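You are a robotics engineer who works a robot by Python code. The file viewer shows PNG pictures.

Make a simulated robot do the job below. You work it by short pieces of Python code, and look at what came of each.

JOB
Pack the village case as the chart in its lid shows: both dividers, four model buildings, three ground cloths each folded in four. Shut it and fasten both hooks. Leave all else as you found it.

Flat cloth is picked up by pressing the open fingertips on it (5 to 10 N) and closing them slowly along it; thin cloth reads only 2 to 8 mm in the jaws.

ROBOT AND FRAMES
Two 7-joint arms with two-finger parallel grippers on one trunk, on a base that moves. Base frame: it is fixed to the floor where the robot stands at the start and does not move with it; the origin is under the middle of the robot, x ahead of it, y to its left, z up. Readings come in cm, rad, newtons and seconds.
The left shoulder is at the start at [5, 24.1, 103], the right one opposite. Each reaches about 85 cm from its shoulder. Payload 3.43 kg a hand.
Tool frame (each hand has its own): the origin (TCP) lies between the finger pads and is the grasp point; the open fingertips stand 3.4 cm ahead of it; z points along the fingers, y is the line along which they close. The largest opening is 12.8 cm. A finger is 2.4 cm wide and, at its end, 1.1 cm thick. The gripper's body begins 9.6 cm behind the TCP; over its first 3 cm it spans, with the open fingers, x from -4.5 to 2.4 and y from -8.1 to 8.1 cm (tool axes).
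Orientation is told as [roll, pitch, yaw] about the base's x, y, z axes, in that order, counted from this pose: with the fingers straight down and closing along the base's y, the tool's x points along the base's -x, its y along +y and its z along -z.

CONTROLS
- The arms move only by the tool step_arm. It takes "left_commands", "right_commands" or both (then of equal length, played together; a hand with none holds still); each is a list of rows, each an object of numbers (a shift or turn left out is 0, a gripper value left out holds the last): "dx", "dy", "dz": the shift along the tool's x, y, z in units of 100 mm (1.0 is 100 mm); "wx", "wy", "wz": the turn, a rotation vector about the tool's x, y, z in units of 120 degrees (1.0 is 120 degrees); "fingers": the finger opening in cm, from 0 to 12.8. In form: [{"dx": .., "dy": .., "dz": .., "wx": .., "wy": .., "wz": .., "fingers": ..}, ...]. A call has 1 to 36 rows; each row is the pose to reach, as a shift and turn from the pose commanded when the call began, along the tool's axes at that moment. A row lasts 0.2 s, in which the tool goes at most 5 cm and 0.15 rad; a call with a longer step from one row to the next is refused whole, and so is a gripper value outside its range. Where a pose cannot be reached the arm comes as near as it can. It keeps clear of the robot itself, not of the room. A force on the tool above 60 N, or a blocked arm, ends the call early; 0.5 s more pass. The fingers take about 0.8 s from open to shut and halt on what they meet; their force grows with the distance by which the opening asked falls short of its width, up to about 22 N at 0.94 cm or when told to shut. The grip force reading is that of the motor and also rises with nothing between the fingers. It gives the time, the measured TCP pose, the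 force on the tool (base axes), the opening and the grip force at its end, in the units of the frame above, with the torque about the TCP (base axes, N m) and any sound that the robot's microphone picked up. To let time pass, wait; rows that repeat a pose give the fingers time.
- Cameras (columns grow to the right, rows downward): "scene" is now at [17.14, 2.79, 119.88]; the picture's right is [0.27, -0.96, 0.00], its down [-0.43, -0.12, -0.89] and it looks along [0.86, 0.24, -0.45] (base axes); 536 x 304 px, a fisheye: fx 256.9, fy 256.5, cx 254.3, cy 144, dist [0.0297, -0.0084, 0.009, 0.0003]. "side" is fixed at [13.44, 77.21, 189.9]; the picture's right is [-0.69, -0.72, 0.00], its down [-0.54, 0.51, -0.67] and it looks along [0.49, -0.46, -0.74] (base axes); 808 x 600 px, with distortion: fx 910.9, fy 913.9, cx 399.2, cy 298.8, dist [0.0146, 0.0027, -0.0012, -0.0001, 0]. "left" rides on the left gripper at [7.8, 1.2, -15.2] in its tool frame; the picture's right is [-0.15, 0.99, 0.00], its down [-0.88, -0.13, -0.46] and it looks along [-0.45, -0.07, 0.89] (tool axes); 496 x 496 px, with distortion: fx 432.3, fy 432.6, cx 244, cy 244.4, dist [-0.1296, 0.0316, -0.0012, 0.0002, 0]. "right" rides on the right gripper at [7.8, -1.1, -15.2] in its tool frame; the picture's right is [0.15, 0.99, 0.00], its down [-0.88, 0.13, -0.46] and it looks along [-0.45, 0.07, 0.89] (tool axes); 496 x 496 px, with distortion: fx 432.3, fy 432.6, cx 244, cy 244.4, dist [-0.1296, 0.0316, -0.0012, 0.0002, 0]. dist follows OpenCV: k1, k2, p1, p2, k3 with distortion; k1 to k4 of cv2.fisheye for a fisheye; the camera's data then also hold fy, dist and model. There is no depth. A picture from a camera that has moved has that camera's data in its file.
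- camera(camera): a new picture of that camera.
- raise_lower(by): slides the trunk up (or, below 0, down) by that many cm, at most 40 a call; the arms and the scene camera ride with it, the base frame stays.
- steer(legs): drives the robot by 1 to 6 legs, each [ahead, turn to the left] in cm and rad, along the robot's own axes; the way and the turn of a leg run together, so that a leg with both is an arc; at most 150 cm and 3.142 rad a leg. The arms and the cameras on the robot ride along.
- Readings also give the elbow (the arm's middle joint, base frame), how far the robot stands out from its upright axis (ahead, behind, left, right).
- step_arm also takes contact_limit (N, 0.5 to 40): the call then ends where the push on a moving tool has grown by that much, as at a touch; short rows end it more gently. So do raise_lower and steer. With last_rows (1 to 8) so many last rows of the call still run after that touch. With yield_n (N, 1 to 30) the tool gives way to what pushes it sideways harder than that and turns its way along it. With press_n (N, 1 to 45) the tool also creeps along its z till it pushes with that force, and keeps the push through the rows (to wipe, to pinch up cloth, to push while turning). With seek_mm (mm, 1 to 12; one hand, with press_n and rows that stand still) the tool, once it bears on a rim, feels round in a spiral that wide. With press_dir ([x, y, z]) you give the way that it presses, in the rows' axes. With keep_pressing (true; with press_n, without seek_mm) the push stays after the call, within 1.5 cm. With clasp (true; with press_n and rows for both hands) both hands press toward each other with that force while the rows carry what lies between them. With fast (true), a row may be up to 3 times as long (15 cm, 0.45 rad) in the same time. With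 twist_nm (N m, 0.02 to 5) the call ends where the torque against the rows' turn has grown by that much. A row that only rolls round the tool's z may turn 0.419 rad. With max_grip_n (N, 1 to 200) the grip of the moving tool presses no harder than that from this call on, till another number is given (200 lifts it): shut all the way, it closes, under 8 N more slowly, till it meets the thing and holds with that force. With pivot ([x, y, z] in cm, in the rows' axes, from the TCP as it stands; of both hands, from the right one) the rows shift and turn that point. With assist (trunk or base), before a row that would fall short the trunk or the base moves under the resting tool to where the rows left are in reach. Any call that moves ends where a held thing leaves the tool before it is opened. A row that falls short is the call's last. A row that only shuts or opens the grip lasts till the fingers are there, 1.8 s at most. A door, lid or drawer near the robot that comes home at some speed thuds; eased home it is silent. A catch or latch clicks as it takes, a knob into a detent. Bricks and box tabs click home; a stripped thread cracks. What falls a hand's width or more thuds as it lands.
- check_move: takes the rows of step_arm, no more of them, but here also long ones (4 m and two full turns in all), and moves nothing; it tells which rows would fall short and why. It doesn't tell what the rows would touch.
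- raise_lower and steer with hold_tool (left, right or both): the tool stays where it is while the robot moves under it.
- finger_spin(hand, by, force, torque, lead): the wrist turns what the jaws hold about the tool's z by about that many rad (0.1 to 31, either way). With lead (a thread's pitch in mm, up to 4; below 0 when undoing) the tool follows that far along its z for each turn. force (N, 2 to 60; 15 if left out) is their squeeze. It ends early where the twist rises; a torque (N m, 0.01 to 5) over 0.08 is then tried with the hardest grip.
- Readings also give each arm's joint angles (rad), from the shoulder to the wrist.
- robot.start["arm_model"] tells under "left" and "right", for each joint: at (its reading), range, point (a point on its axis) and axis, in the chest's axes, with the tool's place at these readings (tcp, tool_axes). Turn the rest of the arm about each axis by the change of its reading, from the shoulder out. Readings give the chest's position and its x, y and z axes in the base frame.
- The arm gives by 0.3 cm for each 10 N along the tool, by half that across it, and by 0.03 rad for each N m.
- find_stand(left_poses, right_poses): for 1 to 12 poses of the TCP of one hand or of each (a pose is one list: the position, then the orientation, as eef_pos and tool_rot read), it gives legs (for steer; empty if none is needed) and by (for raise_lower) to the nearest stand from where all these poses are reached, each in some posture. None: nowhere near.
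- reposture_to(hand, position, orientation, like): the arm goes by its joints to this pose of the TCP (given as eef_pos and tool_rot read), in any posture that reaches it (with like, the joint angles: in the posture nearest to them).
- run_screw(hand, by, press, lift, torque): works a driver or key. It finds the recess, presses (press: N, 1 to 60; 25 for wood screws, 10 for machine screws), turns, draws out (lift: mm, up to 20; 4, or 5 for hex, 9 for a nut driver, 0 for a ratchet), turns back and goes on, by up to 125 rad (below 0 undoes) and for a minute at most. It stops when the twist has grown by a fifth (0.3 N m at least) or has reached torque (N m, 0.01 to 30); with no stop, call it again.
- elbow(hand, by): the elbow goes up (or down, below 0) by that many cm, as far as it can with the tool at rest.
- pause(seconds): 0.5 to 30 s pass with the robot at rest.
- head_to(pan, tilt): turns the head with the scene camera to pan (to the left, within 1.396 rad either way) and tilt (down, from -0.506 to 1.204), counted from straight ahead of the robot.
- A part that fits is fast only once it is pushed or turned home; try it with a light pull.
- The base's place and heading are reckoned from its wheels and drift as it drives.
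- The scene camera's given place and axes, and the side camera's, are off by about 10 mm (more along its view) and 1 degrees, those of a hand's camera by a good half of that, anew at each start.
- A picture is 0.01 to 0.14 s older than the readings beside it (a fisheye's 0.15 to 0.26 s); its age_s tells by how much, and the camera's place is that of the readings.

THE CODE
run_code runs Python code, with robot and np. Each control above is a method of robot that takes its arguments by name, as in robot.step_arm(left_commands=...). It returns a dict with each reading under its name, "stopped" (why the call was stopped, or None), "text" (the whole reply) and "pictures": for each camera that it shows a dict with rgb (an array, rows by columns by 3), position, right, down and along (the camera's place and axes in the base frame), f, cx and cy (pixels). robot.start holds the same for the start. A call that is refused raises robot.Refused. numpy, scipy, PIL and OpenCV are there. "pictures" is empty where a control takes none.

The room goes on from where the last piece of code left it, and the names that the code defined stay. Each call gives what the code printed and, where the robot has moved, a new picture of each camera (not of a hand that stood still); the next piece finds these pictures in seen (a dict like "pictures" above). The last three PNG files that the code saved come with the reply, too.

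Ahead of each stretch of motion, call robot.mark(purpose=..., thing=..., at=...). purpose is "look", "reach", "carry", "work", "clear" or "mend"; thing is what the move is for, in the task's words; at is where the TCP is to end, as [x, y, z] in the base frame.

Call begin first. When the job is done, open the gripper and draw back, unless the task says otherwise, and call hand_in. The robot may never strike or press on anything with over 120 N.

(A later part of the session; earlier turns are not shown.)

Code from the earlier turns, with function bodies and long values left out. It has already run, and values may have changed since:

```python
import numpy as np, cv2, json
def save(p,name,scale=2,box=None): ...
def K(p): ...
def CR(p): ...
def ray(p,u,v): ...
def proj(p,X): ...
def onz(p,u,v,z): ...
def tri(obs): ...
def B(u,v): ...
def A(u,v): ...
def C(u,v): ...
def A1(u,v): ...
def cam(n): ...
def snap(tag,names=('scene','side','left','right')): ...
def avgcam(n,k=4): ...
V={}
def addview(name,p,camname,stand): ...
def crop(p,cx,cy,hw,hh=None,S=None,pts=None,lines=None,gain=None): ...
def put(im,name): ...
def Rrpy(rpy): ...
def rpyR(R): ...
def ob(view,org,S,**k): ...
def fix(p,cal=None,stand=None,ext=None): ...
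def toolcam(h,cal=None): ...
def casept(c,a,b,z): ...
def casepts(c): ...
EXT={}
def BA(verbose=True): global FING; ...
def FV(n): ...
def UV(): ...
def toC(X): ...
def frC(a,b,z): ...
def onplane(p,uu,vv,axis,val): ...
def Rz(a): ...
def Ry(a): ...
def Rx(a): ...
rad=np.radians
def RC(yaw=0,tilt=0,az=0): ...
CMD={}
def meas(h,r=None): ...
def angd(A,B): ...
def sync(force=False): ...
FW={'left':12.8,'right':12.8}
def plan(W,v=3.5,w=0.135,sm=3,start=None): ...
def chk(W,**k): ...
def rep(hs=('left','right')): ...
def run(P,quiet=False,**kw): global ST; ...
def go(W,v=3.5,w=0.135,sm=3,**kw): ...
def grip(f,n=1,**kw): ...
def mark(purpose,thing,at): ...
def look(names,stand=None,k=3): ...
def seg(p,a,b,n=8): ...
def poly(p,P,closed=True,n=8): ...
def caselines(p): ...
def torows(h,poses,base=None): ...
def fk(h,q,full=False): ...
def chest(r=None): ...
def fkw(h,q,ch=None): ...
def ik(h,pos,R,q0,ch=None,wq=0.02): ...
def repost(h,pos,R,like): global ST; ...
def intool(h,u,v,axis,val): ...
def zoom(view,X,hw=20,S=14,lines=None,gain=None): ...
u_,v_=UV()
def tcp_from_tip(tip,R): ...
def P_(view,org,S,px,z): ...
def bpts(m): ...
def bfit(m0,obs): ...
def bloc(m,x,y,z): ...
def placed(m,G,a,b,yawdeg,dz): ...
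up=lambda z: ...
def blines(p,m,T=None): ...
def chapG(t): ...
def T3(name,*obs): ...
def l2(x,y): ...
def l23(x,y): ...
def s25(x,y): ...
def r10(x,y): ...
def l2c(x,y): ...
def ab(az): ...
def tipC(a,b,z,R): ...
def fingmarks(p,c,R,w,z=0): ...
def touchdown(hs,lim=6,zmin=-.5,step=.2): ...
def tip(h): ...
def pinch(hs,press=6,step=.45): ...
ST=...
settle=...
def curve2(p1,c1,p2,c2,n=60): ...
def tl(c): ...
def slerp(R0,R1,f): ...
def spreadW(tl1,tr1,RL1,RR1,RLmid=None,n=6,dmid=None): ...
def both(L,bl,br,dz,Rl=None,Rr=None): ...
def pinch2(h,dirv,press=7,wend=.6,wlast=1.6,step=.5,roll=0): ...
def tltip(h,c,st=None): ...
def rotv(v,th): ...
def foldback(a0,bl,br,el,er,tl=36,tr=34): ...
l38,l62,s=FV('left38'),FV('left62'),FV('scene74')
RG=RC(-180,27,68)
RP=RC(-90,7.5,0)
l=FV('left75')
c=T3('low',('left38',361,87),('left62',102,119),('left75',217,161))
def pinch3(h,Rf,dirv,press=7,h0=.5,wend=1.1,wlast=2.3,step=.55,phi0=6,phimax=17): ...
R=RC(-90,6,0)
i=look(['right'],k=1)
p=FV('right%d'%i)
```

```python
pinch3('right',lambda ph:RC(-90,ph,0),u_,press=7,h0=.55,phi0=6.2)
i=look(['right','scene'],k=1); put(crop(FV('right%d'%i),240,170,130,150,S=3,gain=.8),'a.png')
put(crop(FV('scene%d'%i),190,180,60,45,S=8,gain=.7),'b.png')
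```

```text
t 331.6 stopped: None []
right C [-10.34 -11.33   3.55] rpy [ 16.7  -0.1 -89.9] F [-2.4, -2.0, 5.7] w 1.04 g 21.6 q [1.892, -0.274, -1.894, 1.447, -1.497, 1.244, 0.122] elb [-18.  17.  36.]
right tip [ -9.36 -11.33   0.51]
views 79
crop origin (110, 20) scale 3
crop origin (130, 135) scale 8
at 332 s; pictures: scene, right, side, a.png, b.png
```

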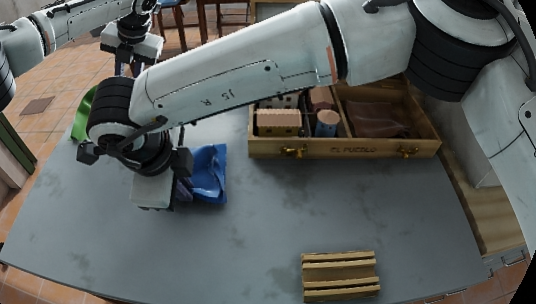

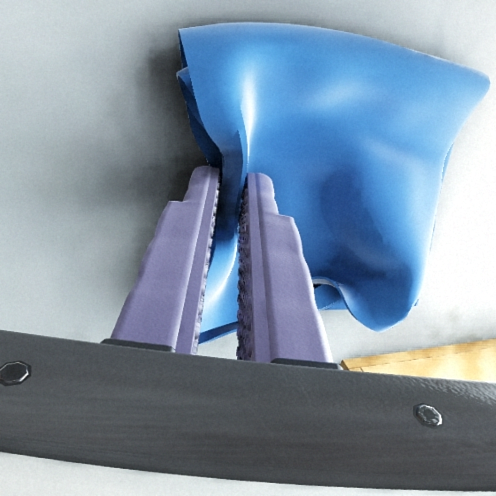

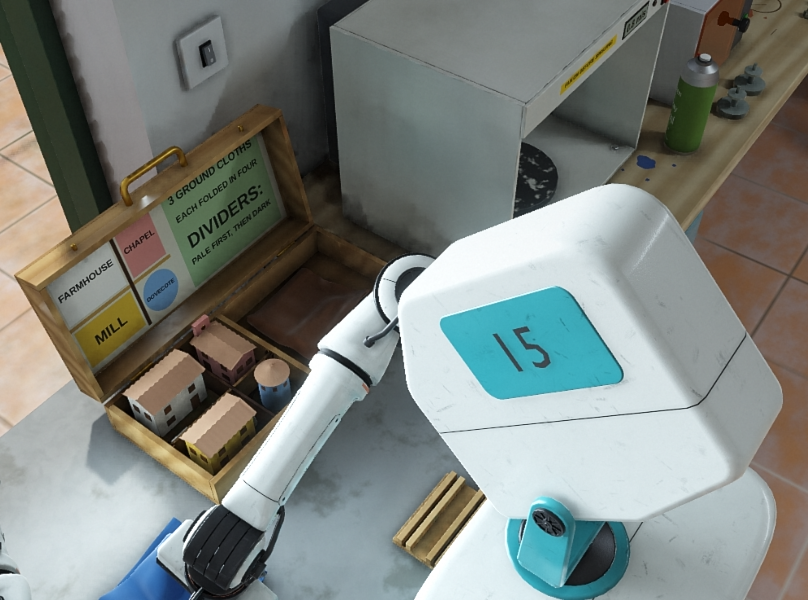

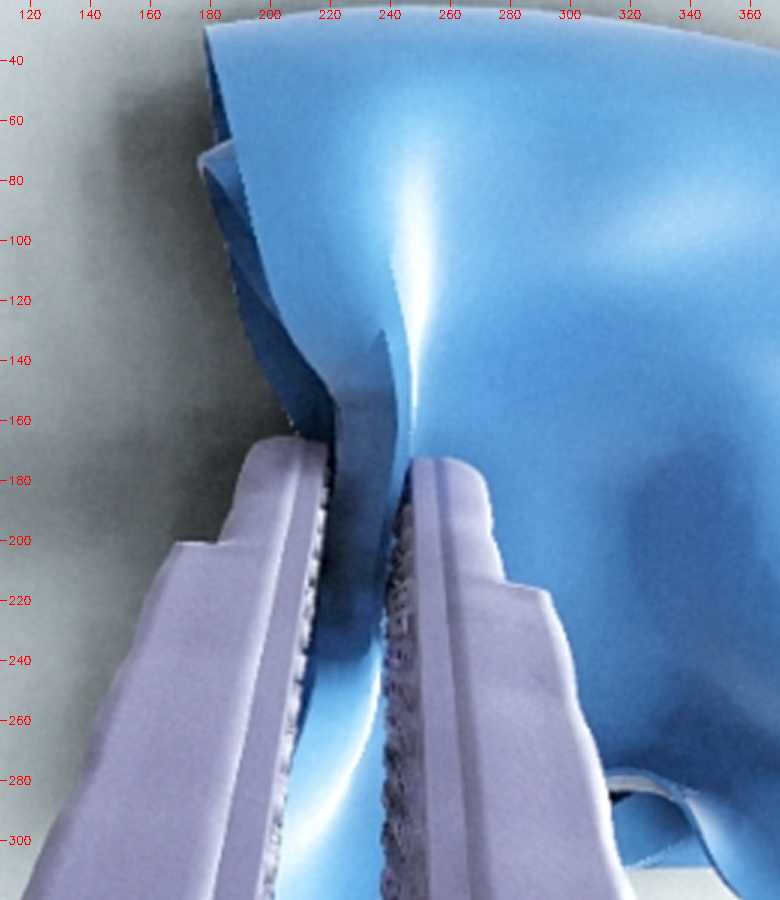

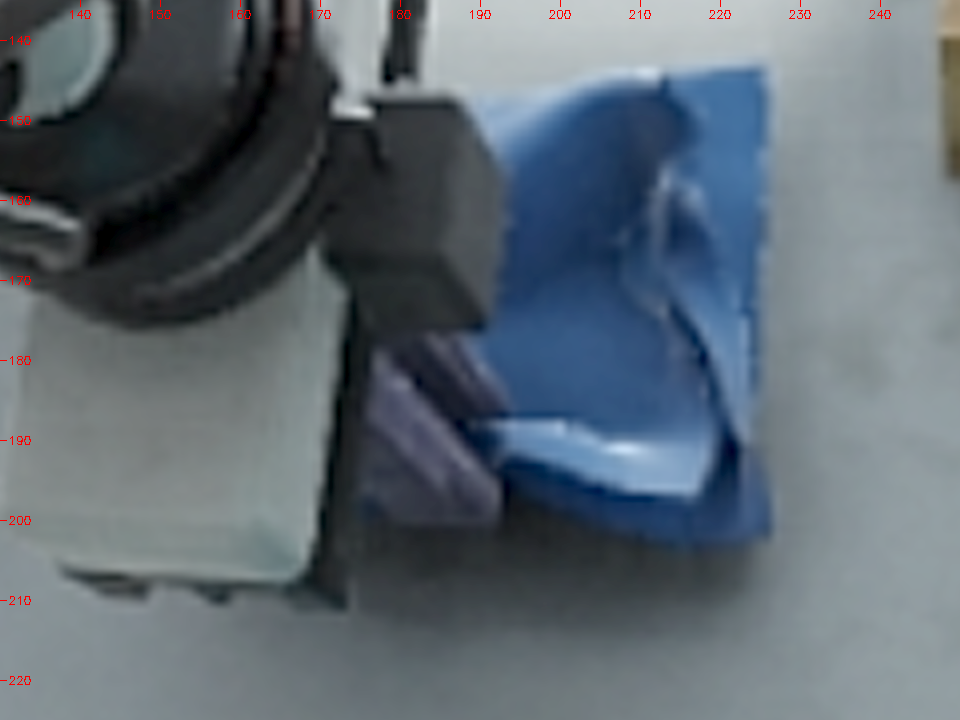

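```python
R1,R2=RC(-90,18,5),RC(-90,22,0)
P,R=meas('left'); gL=P+RG@np.array([.35,-.15,5.9])+up(.35)
W={'right':[(tipC(-7.5,-11,6,R1),R1,None,2.0),(tipC(-4,-6,18,R2),R2,None,2.5),(tipC(3,10,24,R2),R2,None,3.2),(tipC(9,26,22,R2),R2,None,3.2),(tipC(12,32.2,18.5,R2),R2,None,2.2)],
   'left':[(None,None,None),(None,None,None),(None,None,None),(P+(gL-P)*.6,RG,3.0),(gL,RG,3.0,1.2)]}
r=chk(W)
if 'short' not in r['text']:
    mark('carry','blue ground cloth',W['right'][-1][0])
    go(W,sm=4)
    i=look(['scene','left','right','side'],k=1); EXT['side%d'%i]=EXT['side1']
    put(crop(FV('scene%d'%i),370,90,90,80,S=5,gain=.7),'a.png'); put(crop(FV('left%d'%i),235,200,90,90,S=5),'b.png');put(crop(FV('side%d'%i),330,290,130,120,S=4,gain=.8),'c.png')
    print(RG.T@(meas('left')[0]-P),tip('right'))
```

```text
25 rows: every row is in reach
  off left 0.48 0.009
t 337.3 stopped: None []
right C [10.72 32.26 21.15] rpy [ 22.1   0.3 -90.1] F [-0.9, 0.0, 0.3] w 0.97 g 20.1 q [2.021, 0.721, -1.789, 1.297, -1.47, 1.41, -1.014] elb [-24.  46.  37.]
left C [ 15.89 -32.13   5.28] rpy [-25.4   9.3 177.8] F [-0.1, 1.2, -0.6] w 3.13 g 0.0 q [1.693, 0.382, -1.939, 0.771, 1.408, -1.442, -2.721] elb [-17. -31.  30.]
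views 80
crop origin (280, 10) scale 5
crop origin (145, 110) scale 5
crop origin (200, 170) scale 4
[ 0.26380852 -0.04628648  5.96443314] [12.   32.24 18.21]
at 338 s; pictures: scene, right, left, side, a.png, b.png, c.png
```

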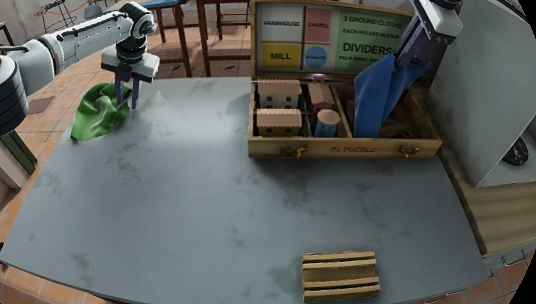

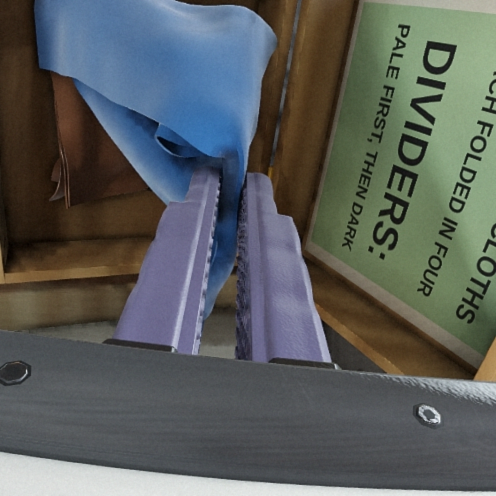

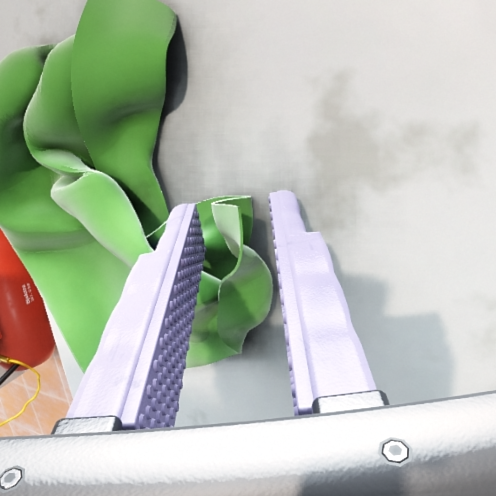

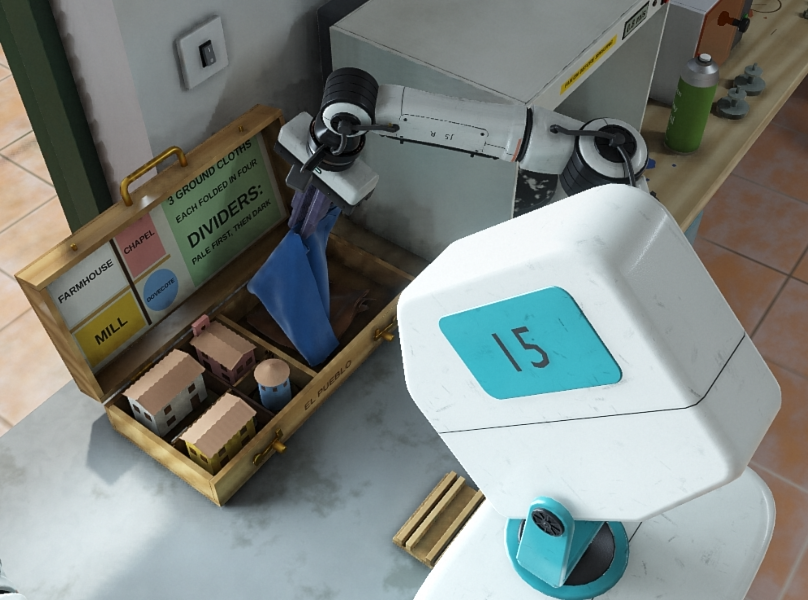

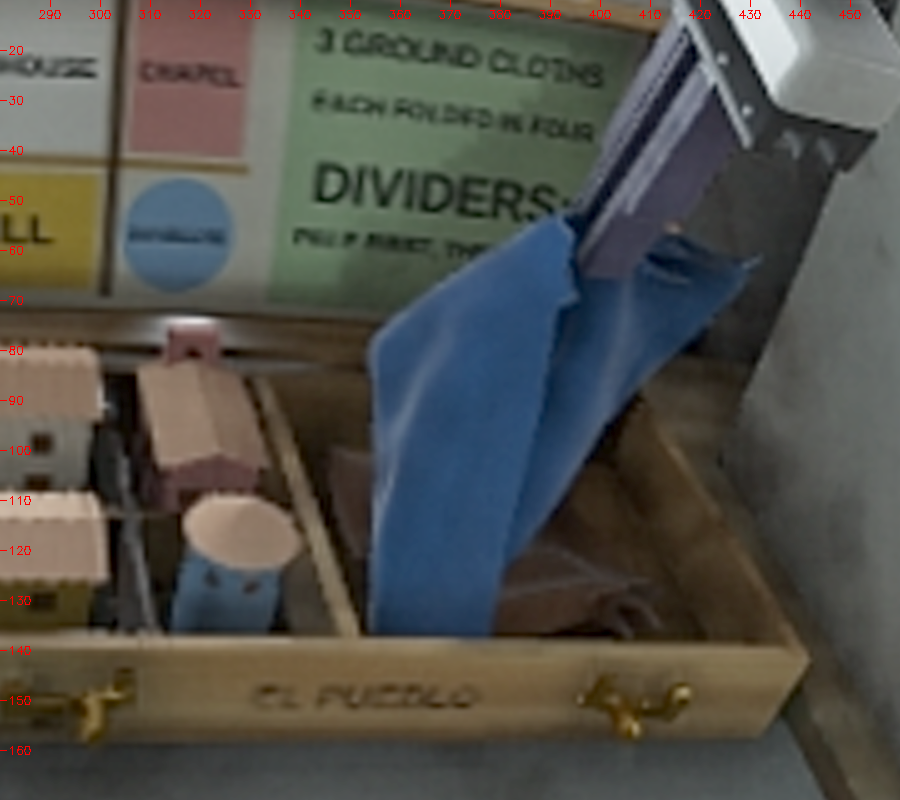

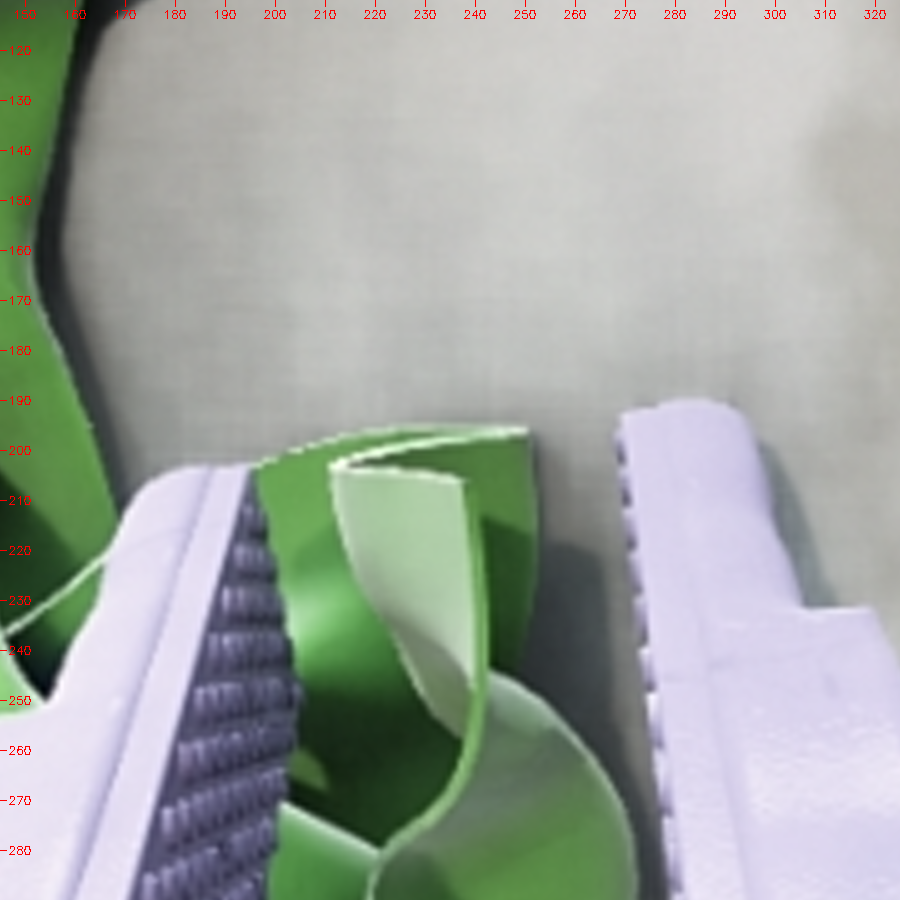

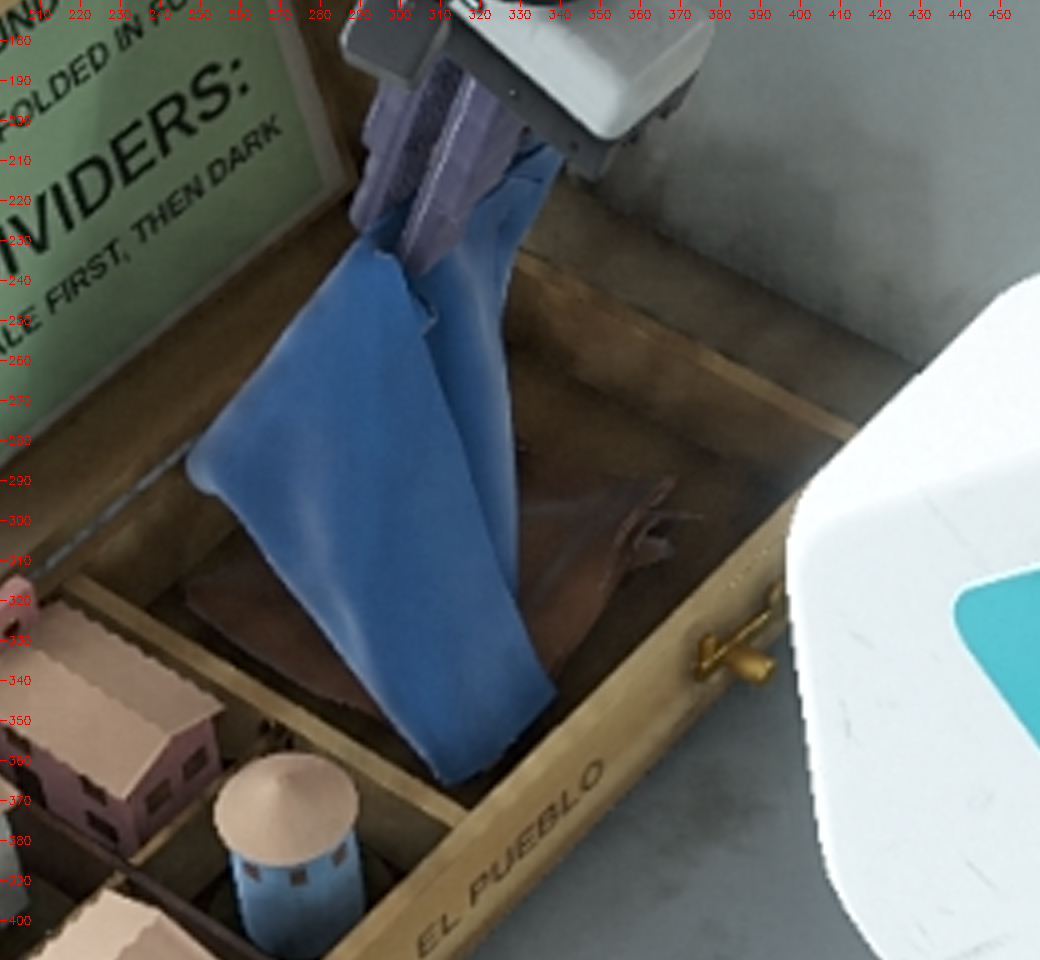

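```python
settle(); i=look(['scene','right','side']); EXT['side%d'%i]=EXT['side1']
put(crop(FV('right%d'%i),165,165,150,165,S=3,gain=.7),'a.png'); put(crop(FV('scene%d'%i),390,95,50,50,S=10,gain=.55),'b.png'); put(crop(FV('side%d'%i),300,285,70,90,S=6,gain=.55),'c.png')
print(tip('right'),toC(FV('right%d'%i)['position']))
```

```text
settled after 1
views 81
crop origin (15, 0) scale 3
crop origin (340, 45) scale 10
crop origin (230, 195) scale 6
[12.   32.24 18.21] [ 4.78486694 25.36316447 34.70295373]
at 338 s; pictures: a.png, b.png, c.png
```

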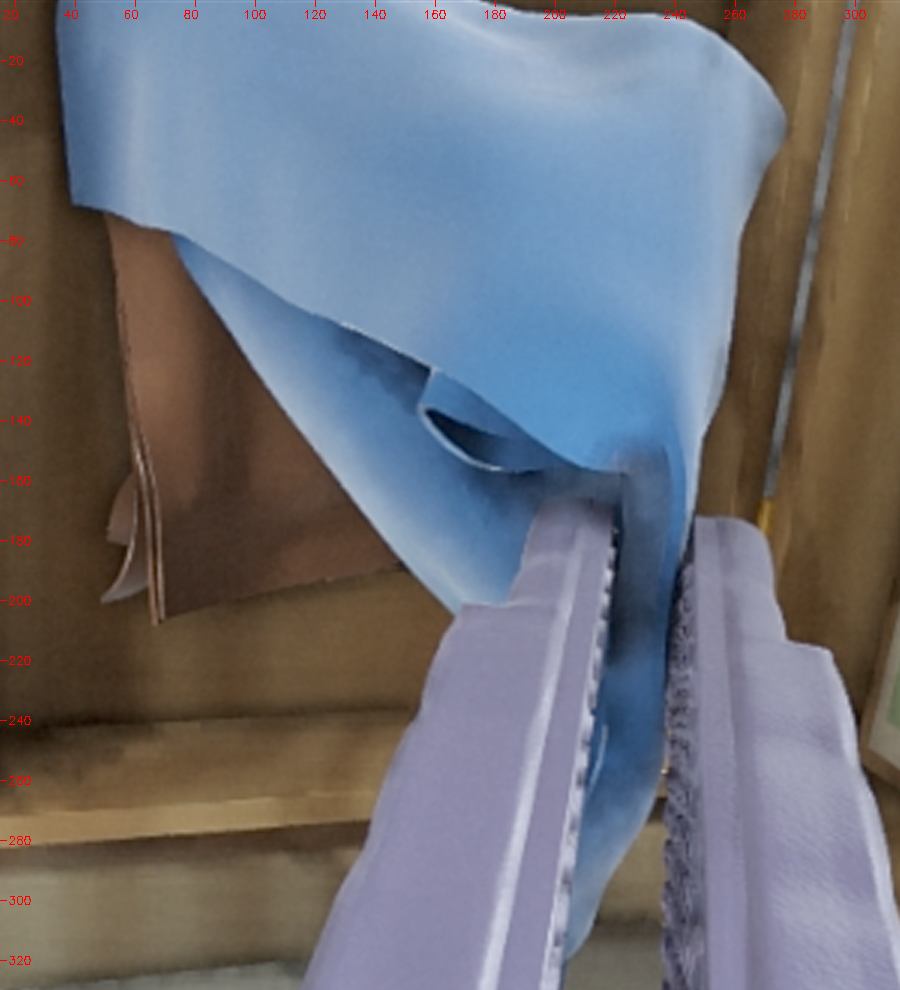

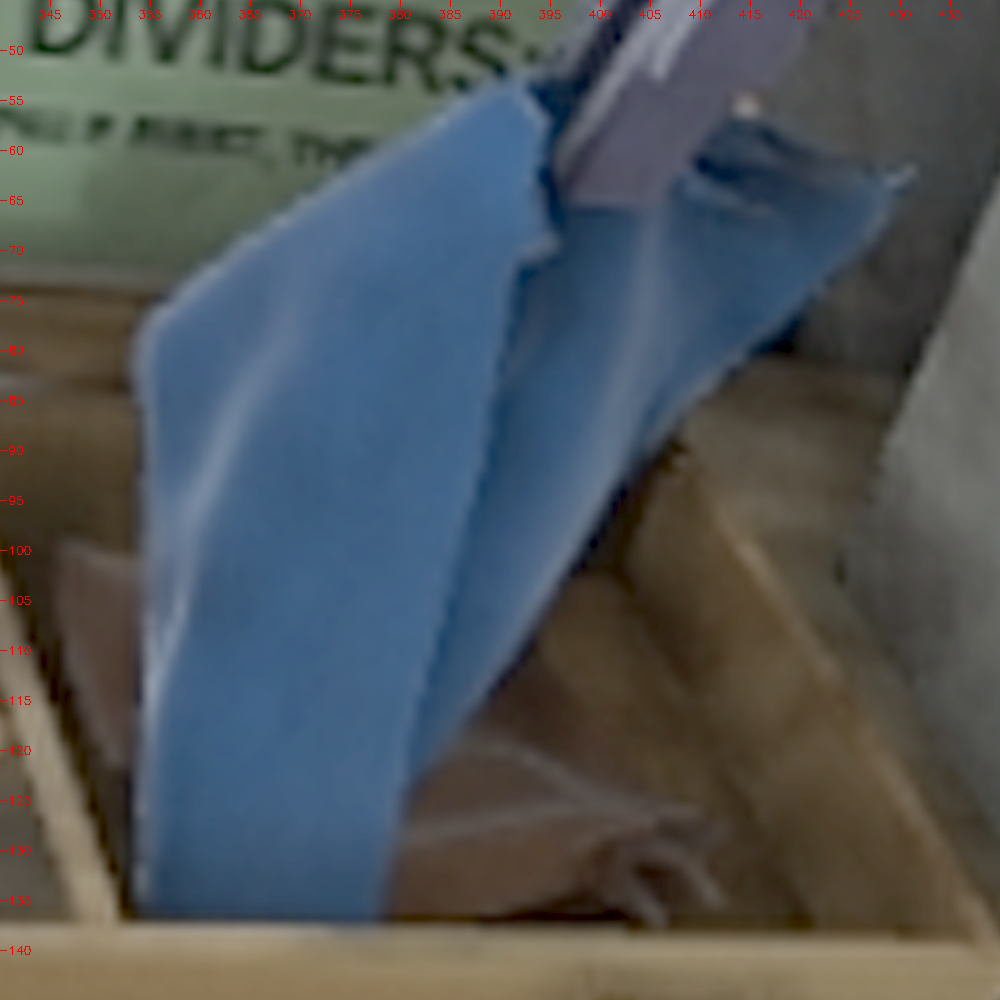

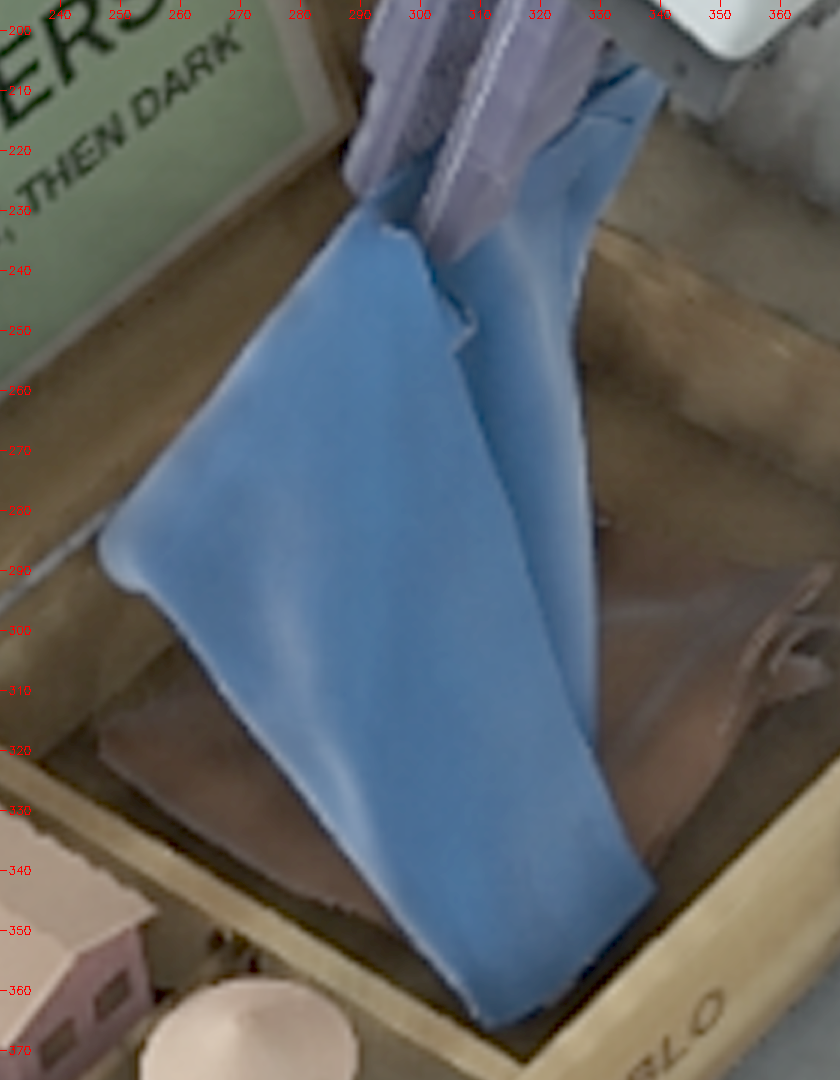

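```python
T3('D',('right81',38.5,68),('side81',339.3,343))
T3('P1',('right81',277,40),('side81',247,285),('scene81',353.5,80))
T3('P4',('scene81',431,62),('side81',341,209))
print(curve2(FV('right81'),[(60,74),(100,96),(130,109),(160,123),(190,143)],FV('side81'),[(339,343),(329,320),(318,285),(306,253),(299,235)],200))
print(onplane(FV('side81'),311,366,2,2.5).round(1))
q=np.array(ST['right_joint angles'])
for yaw in (-130,-170,-210,-250):
    R=RC(yaw,22,15); q,e=ik('right',tipC(-3,-6,37,R),R,q); print(yaw,q.round(2),round(e,2))
ql=np.array(ST['left_joint angles'])
for az in (-30,-50,-70,-90):
    for yaw in (az+180,az,az-180):
        R=RC(yaw,85,az); 
        qq,e=ik('left',tipC(-3,-14,17,R),R,np.array([1.8,.9,-1.9,2,.7,-1,ql[6] if yaw!=az else 0])); print(az,yaw,qq.round(2),round(e,2))
```

```text
D [ 3.9 29.3  2. ] [0. 0.]
P1 [17.9 25.6  8.6] [0.06 0.16 0.21]
P4 [ 7.9 37.  20.8] [0.47 0.47]
[[ 5.2  29.05  6.11  0.  ]
 [ 6.85 28.99 13.4   0.  ]
 [ 7.72 28.88 16.77  0.  ]
 [ 8.44 28.87 19.11  0.  ]
 [ 9.41 29.38 19.85  0.  ]]
[ 4.1 23.2  2.5]
-130 [ 2.4  -0.15 -1.61  0.86 -1.11  1.7   0.19] 0.0
-170 [ 2.43 -0.15 -1.68  0.86 -1.03  1.67  0.87] 0.0
-210 [ 2.47 -0.16 -1.76  0.86 -0.95  1.63  1.54] 0.0
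-250 [ 2.51 -0.17 -1.84  0.86 -0.86  1.6   2.22] 0.0
-30 150 [ 1.88  1.51 -2.28  2.49 -0.63 -0.5  -1.17] 0.85
-30 -30 [ 1.87  1.51 -2.28  2.49 -0.63 -0.51  1.97] 0.85
-30 -210 [ 1.88  1.51 -2.28  2.49 -0.63 -0.5  -1.17] 0.85
-50 130 [ 1.71  1.57 -2.01  2.25  0.54  0.22 -2.32] 0.0
-50 -50 [ 1.71  1.57 -2.01  2.25  0.54  0.22  0.82] 0.0
-50 -230 [ 1.71  1.57 -2.01  2.25  0.54  0.22 -2.32] 0.0
-70 110 [ 1.92  1.38 -2.22  1.88  0.19  0.74 -1.94] 0.0
-70 -70 [ 2.    1.36 -2.32  1.88  0.23  0.74  1.17] 0.0
-70 -250 [ 1.92  1.38 -2.22  1.88  0.19  0.74 -1.94] 0.0
-90 90 [ 1.87  1.08 -2.26  1.47  0.24  1.25 -1.97] 0.0
-90 -90 [ 0.83  1.04 -0.75  1.47  2.66 -1.31 -1.44] 0.0
-90 -270 [ 1.87  1.08 -2.26  1.47  0.24  1.25 -1.97] 0.0
at 338 s; pictures: none, as the robot has not moved
```

```python
PL,_=CMD['left']; RLh=RC(-60,85,-60)
Rs=[RC(y,22,a) for y,a in [(-90,0),(-110,5),(-170,12),(-220,15),(-240,15)]]
W={'right':[(tipC(9,32,26,Rs[0]),Rs[0],None,2.0),(tipC(2,27,34,Rs[1]),Rs[1],None,2.5),(tipC(-3,10,38,Rs[2]),Rs[2],None,2.8),(tipC(-2,-3,38,Rs[3]),Rs[3],None,2.5),(tipC(-1,-7,38,Rs[4]),Rs[4],None,1.5)],
   'left':[(PL-6*RG[:,2],RG,None),(tipC(11,-30,13,slerp(RG,RLh,.2)),slerp(RG,RLh,.2),None),(tipC(2,-28,16,slerp(RG,RLh,.55)),slerp(RG,RLh,.55),None),(tipC(-5,-25,17,slerp(RG,RLh,.87)),slerp(RG,RLh,.87),None),(tipC(-7,-23,17.5,RLh),RLh,3.0)]}
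r=chk(W,w=.14)
if 'short' not in r['text']:
    mark('mend','blue ground cloth, opened in the air',W['right'][-1][0])
    go(W,w=.14,sm=4); settle()
    i=look(['scene','left','right','side'],k=2); EXT['side%d'%i]=EXT['side1']
    put(crop(FV('scene%d'%i),190,80,90,80,S=5,gain=.7),'a.png'); save(V['left%d'%i],'b.png',2); save(V['right%d'%i],'c.png',2)
```

```text
28 rows: right hand would fall short: row 28 (row 28: the arm would meet the robot's body; short by 0.4 cm and 0.035 rad; the last pose is in reach with the trunk moved by 5.0 cm; with assist the robot looks for a place from which the rows are in reach)
at 338 s; pictures: scene, side
```

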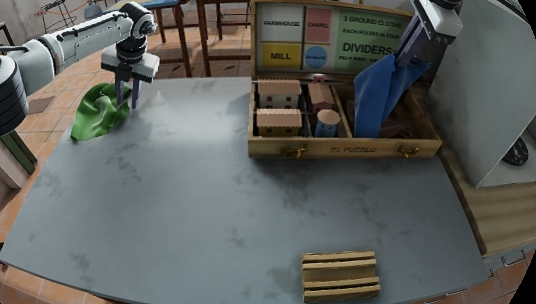

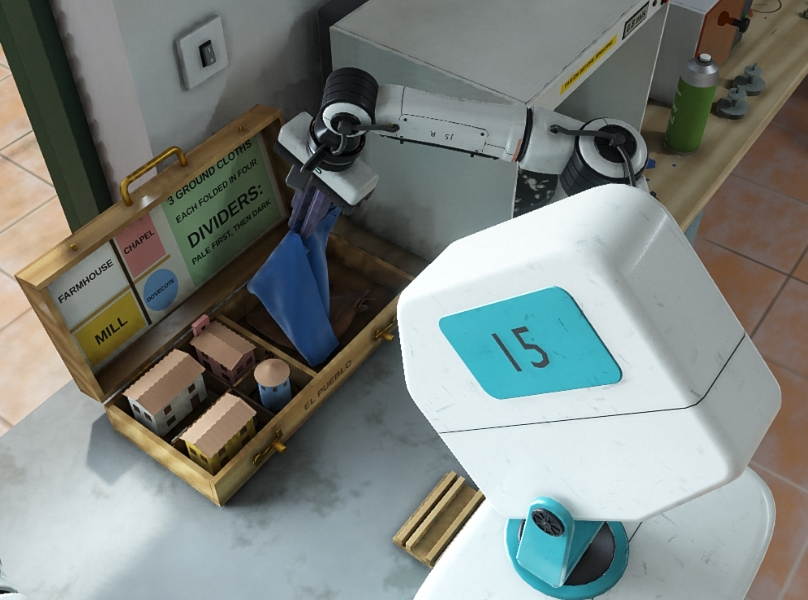

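```python
Rs=[RC(y,t,a) for y,t,a in [(-90,22,0),(-110,22,5),(-170,20,12),(-220,18,18),(-240,17,20)]]
W['right']=[(tipC(9,32,26,Rs[0]),Rs[0],None,2.0),(tipC(2,27,34,Rs[1]),Rs[1],None,2.5),(tipC(-2,10,37,Rs[2]),Rs[2],None,2.8),(tipC(-1,-3,37,Rs[3]),Rs[3],None,2.5),(tipC(0,-7,37,Rs[4]),Rs[4],None,1.5)]
W['left'][-1]=(tipC(-6,-23,17,RLh),RLh,3.0)
r=chk(W,w=.14,sm=4)
if 'short' not in r['text']:
    mark('mend','blue ground cloth, opened in the air',W['right'][-1][0])
    go(W,w=.14,sm=4); settle()
    i=look(['scene','left','right','side'],k=2); EXT['side%d'%i]=EXT['side1']
    put(crop(FV('scene%d'%i),190,80,90,80,S=5,gain=.7),'a.png'); save(V['left%d'%i],'b.png',2); save(V['right%d'%i],'c.png',2)
```

```text
29 rows: left hand would fall short: row 26 (row 26: joint 5 at its end (1 is at the shoulder); short by 1.0 cm and 0.122 rad; another posture of the arm reaches the last pose; with assist the robot looks for a place from which the rows are in reach)
right hand would fall short: row 27, 28, 29 (row 27: the arm would meet the robot's body; short by 1.4 cm and 0.122 rad; the last pose is in reach with the trunk moved by 5.0 cm; with assist the robot looks for a place from which the rows are in reach)
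at 338 s; pictures: scene, side
```

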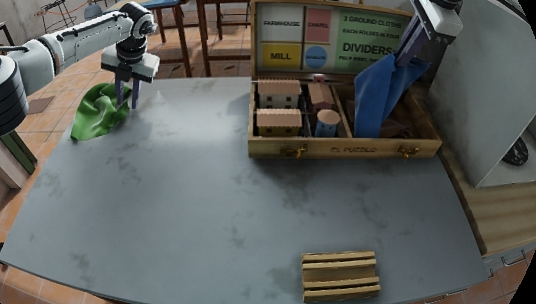

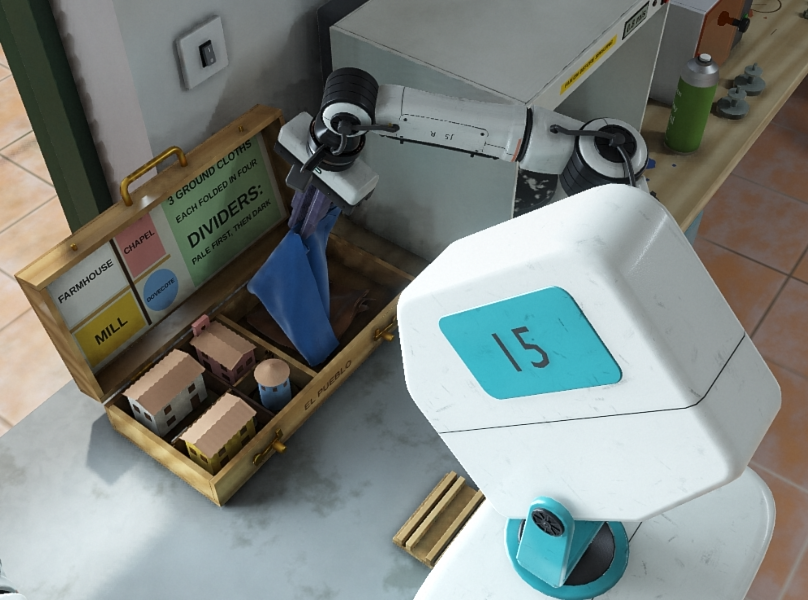

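```python
RLh=RC(-55,68,-55)
Rs=[RC(y,t,a) for y,t,a in [(-90,22,0),(-110,23,5),(-165,26,20),(-212,30,33),(-232,32,38)]]
W={'right':[(tipC(9,32,26,Rs[0]),Rs[0],None,2.0),(tipC(2,27,34,Rs[1]),Rs[1],None,2.5),(tipC(-1,10,37,Rs[2]),Rs[2],None,2.8),(tipC(0,-5,37,Rs[3]),Rs[3],None,2.5),(tipC(1,-10,37,Rs[4]),Rs[4],None,1.5)],
   'left':[(PL-6*RG[:,2],RG,None),(tipC(11,-30,13,slerp(RG,RLh,.2)),slerp(RG,RLh,.2),None),(tipC(3,-28,16,slerp(RG,RLh,.55)),slerp(RG,RLh,.55),None),(tipC(-4,-26,18,slerp(RG,RLh,.87)),slerp(RG,RLh,.87),None),(tipC(-6,-24,19,RLh),RLh,3.0)]}
r=chk(W,w=.14,sm=4)
if 'short' not in r['text']:
    mark('mend','blue ground cloth, opened in the air',W['right'][-1][0])
    go(W,w=.14,sm=4); settle()
    i=look(['scene','left','right','side'],k=2); EXT['side%d'%i]=EXT['side1']
    put(crop(FV('scene%d'%i),180,80,90,80,S=5,gain=.7),'a.png'); save(V['left%d'%i],'b.png',2); save(V['right%d'%i],'c.png',2)
```

```text
29 rows: every row is in reach
t 343.9 stopped: None []
right C [-0.4  -8.84 39.5 ] rpy [-32.1  -0.2 127.8] F [0.2, -1.0, 0.2] w 0.54 g 21.7 q [2.4, -0.077, -1.751, 0.944, -0.963, 1.344, 1.963] elb [-25.  23.  49.]
left C [ -7.8  -26.53  19.74] rpy [ -0.4 -67.6 -54.6] F [0.5, -0.7, -1.2] w 3.13 g 0.1 q [1.59, 1.754, -1.529, 2.068, 2.513, -0.764, -1.026] elb [-49. -52.  27.]
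settled after 2
views 82
crop origin (90, 0) scale 5
at 348 s; pictures: scene, right, left, side, a.png, b.png, c.png
```

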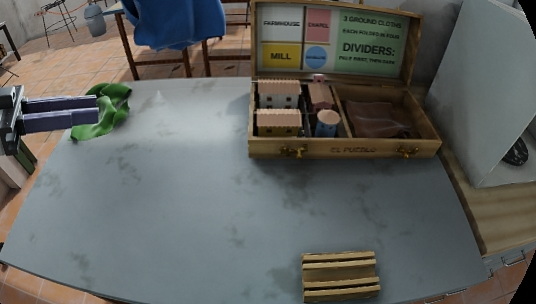

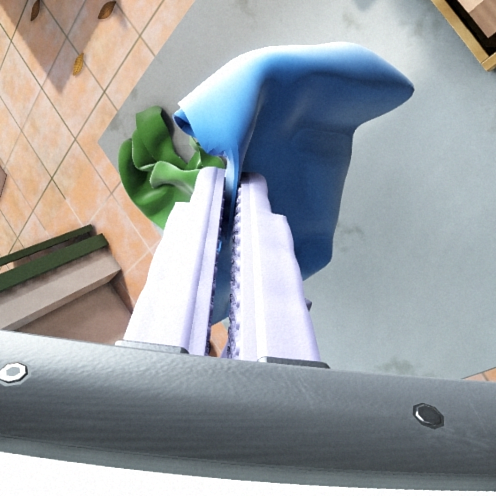

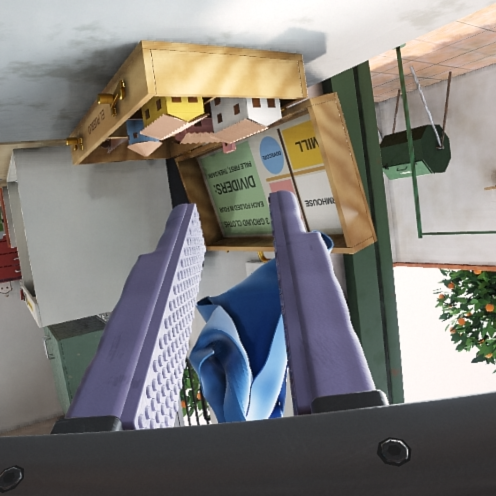

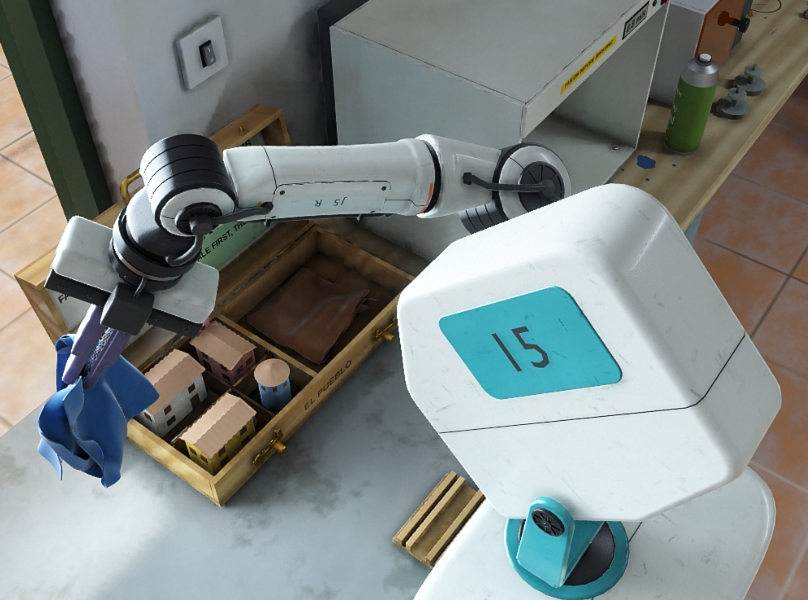

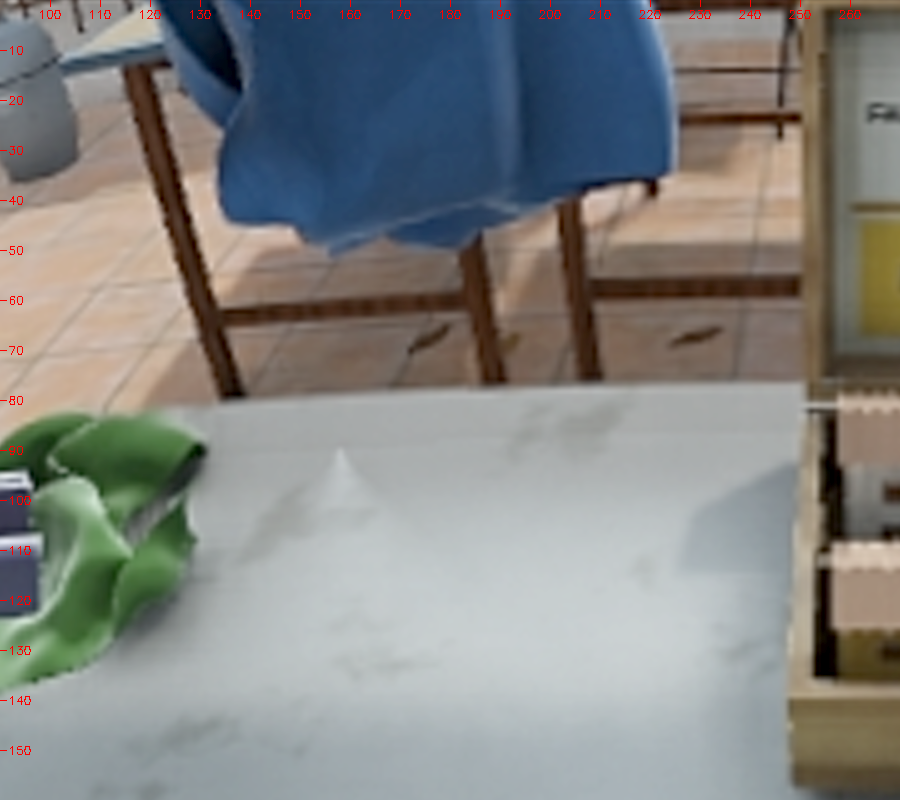

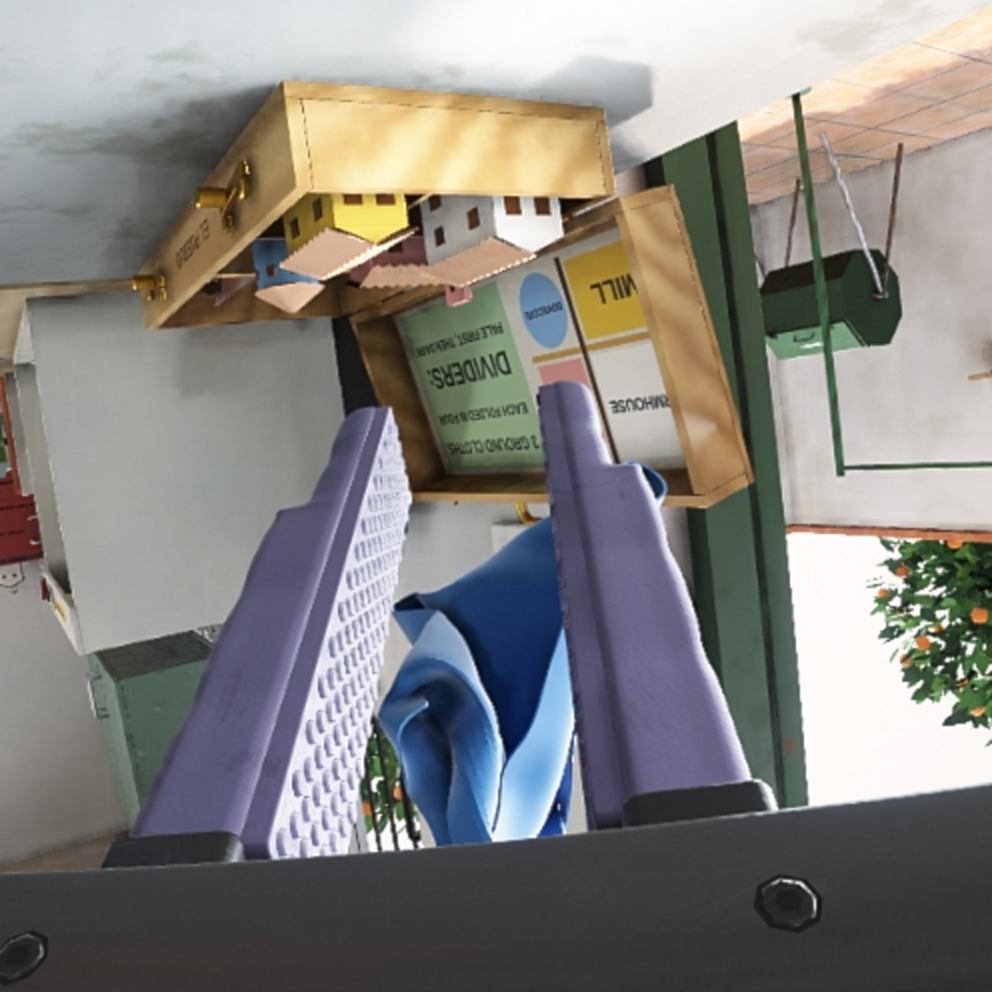

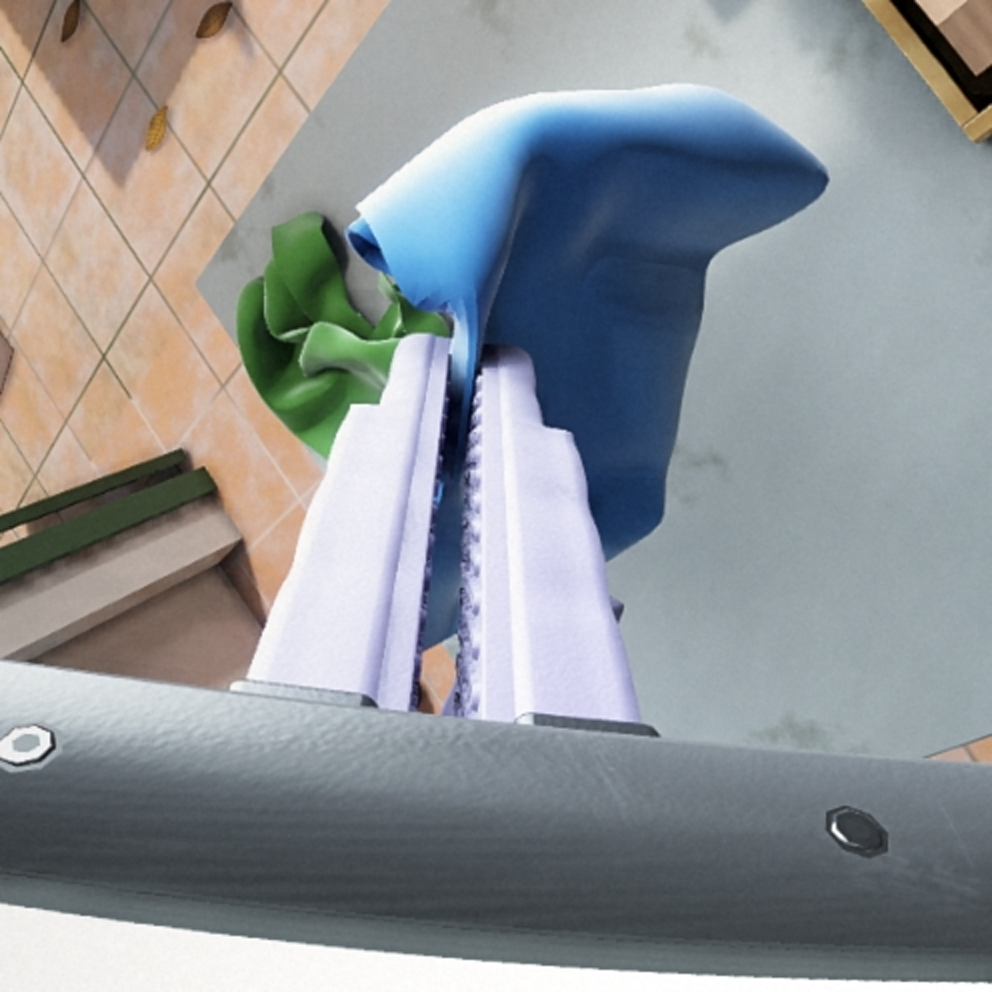

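```python
put(crop(FV('side82'),95,410,75,90,S=6,gain=.7),'a.png'); put(crop(FV('left82'),260,325,90,105,S=5,gain=.7),'b.png'); put(crop(FV('scene82'),175,28,60,28,S=9,gain=.6),'c.png')
print(toC(FV('left82')['position']),toC(FV('right82')['position']),tip('right'),tip('left'))
```

```text
crop origin (20, 320) scale 6
crop origin (170, 220) scale 5
crop origin (115, 0) scale 9
[-15.66799096 -40.84896841  17.90223689] [-1.90498482  1.17009732 52.33781593] [ 1.02 -9.96 36.83] [ -6.   -23.96  18.66]
at 348 s; pictures: a.png, b.png, c.png
```

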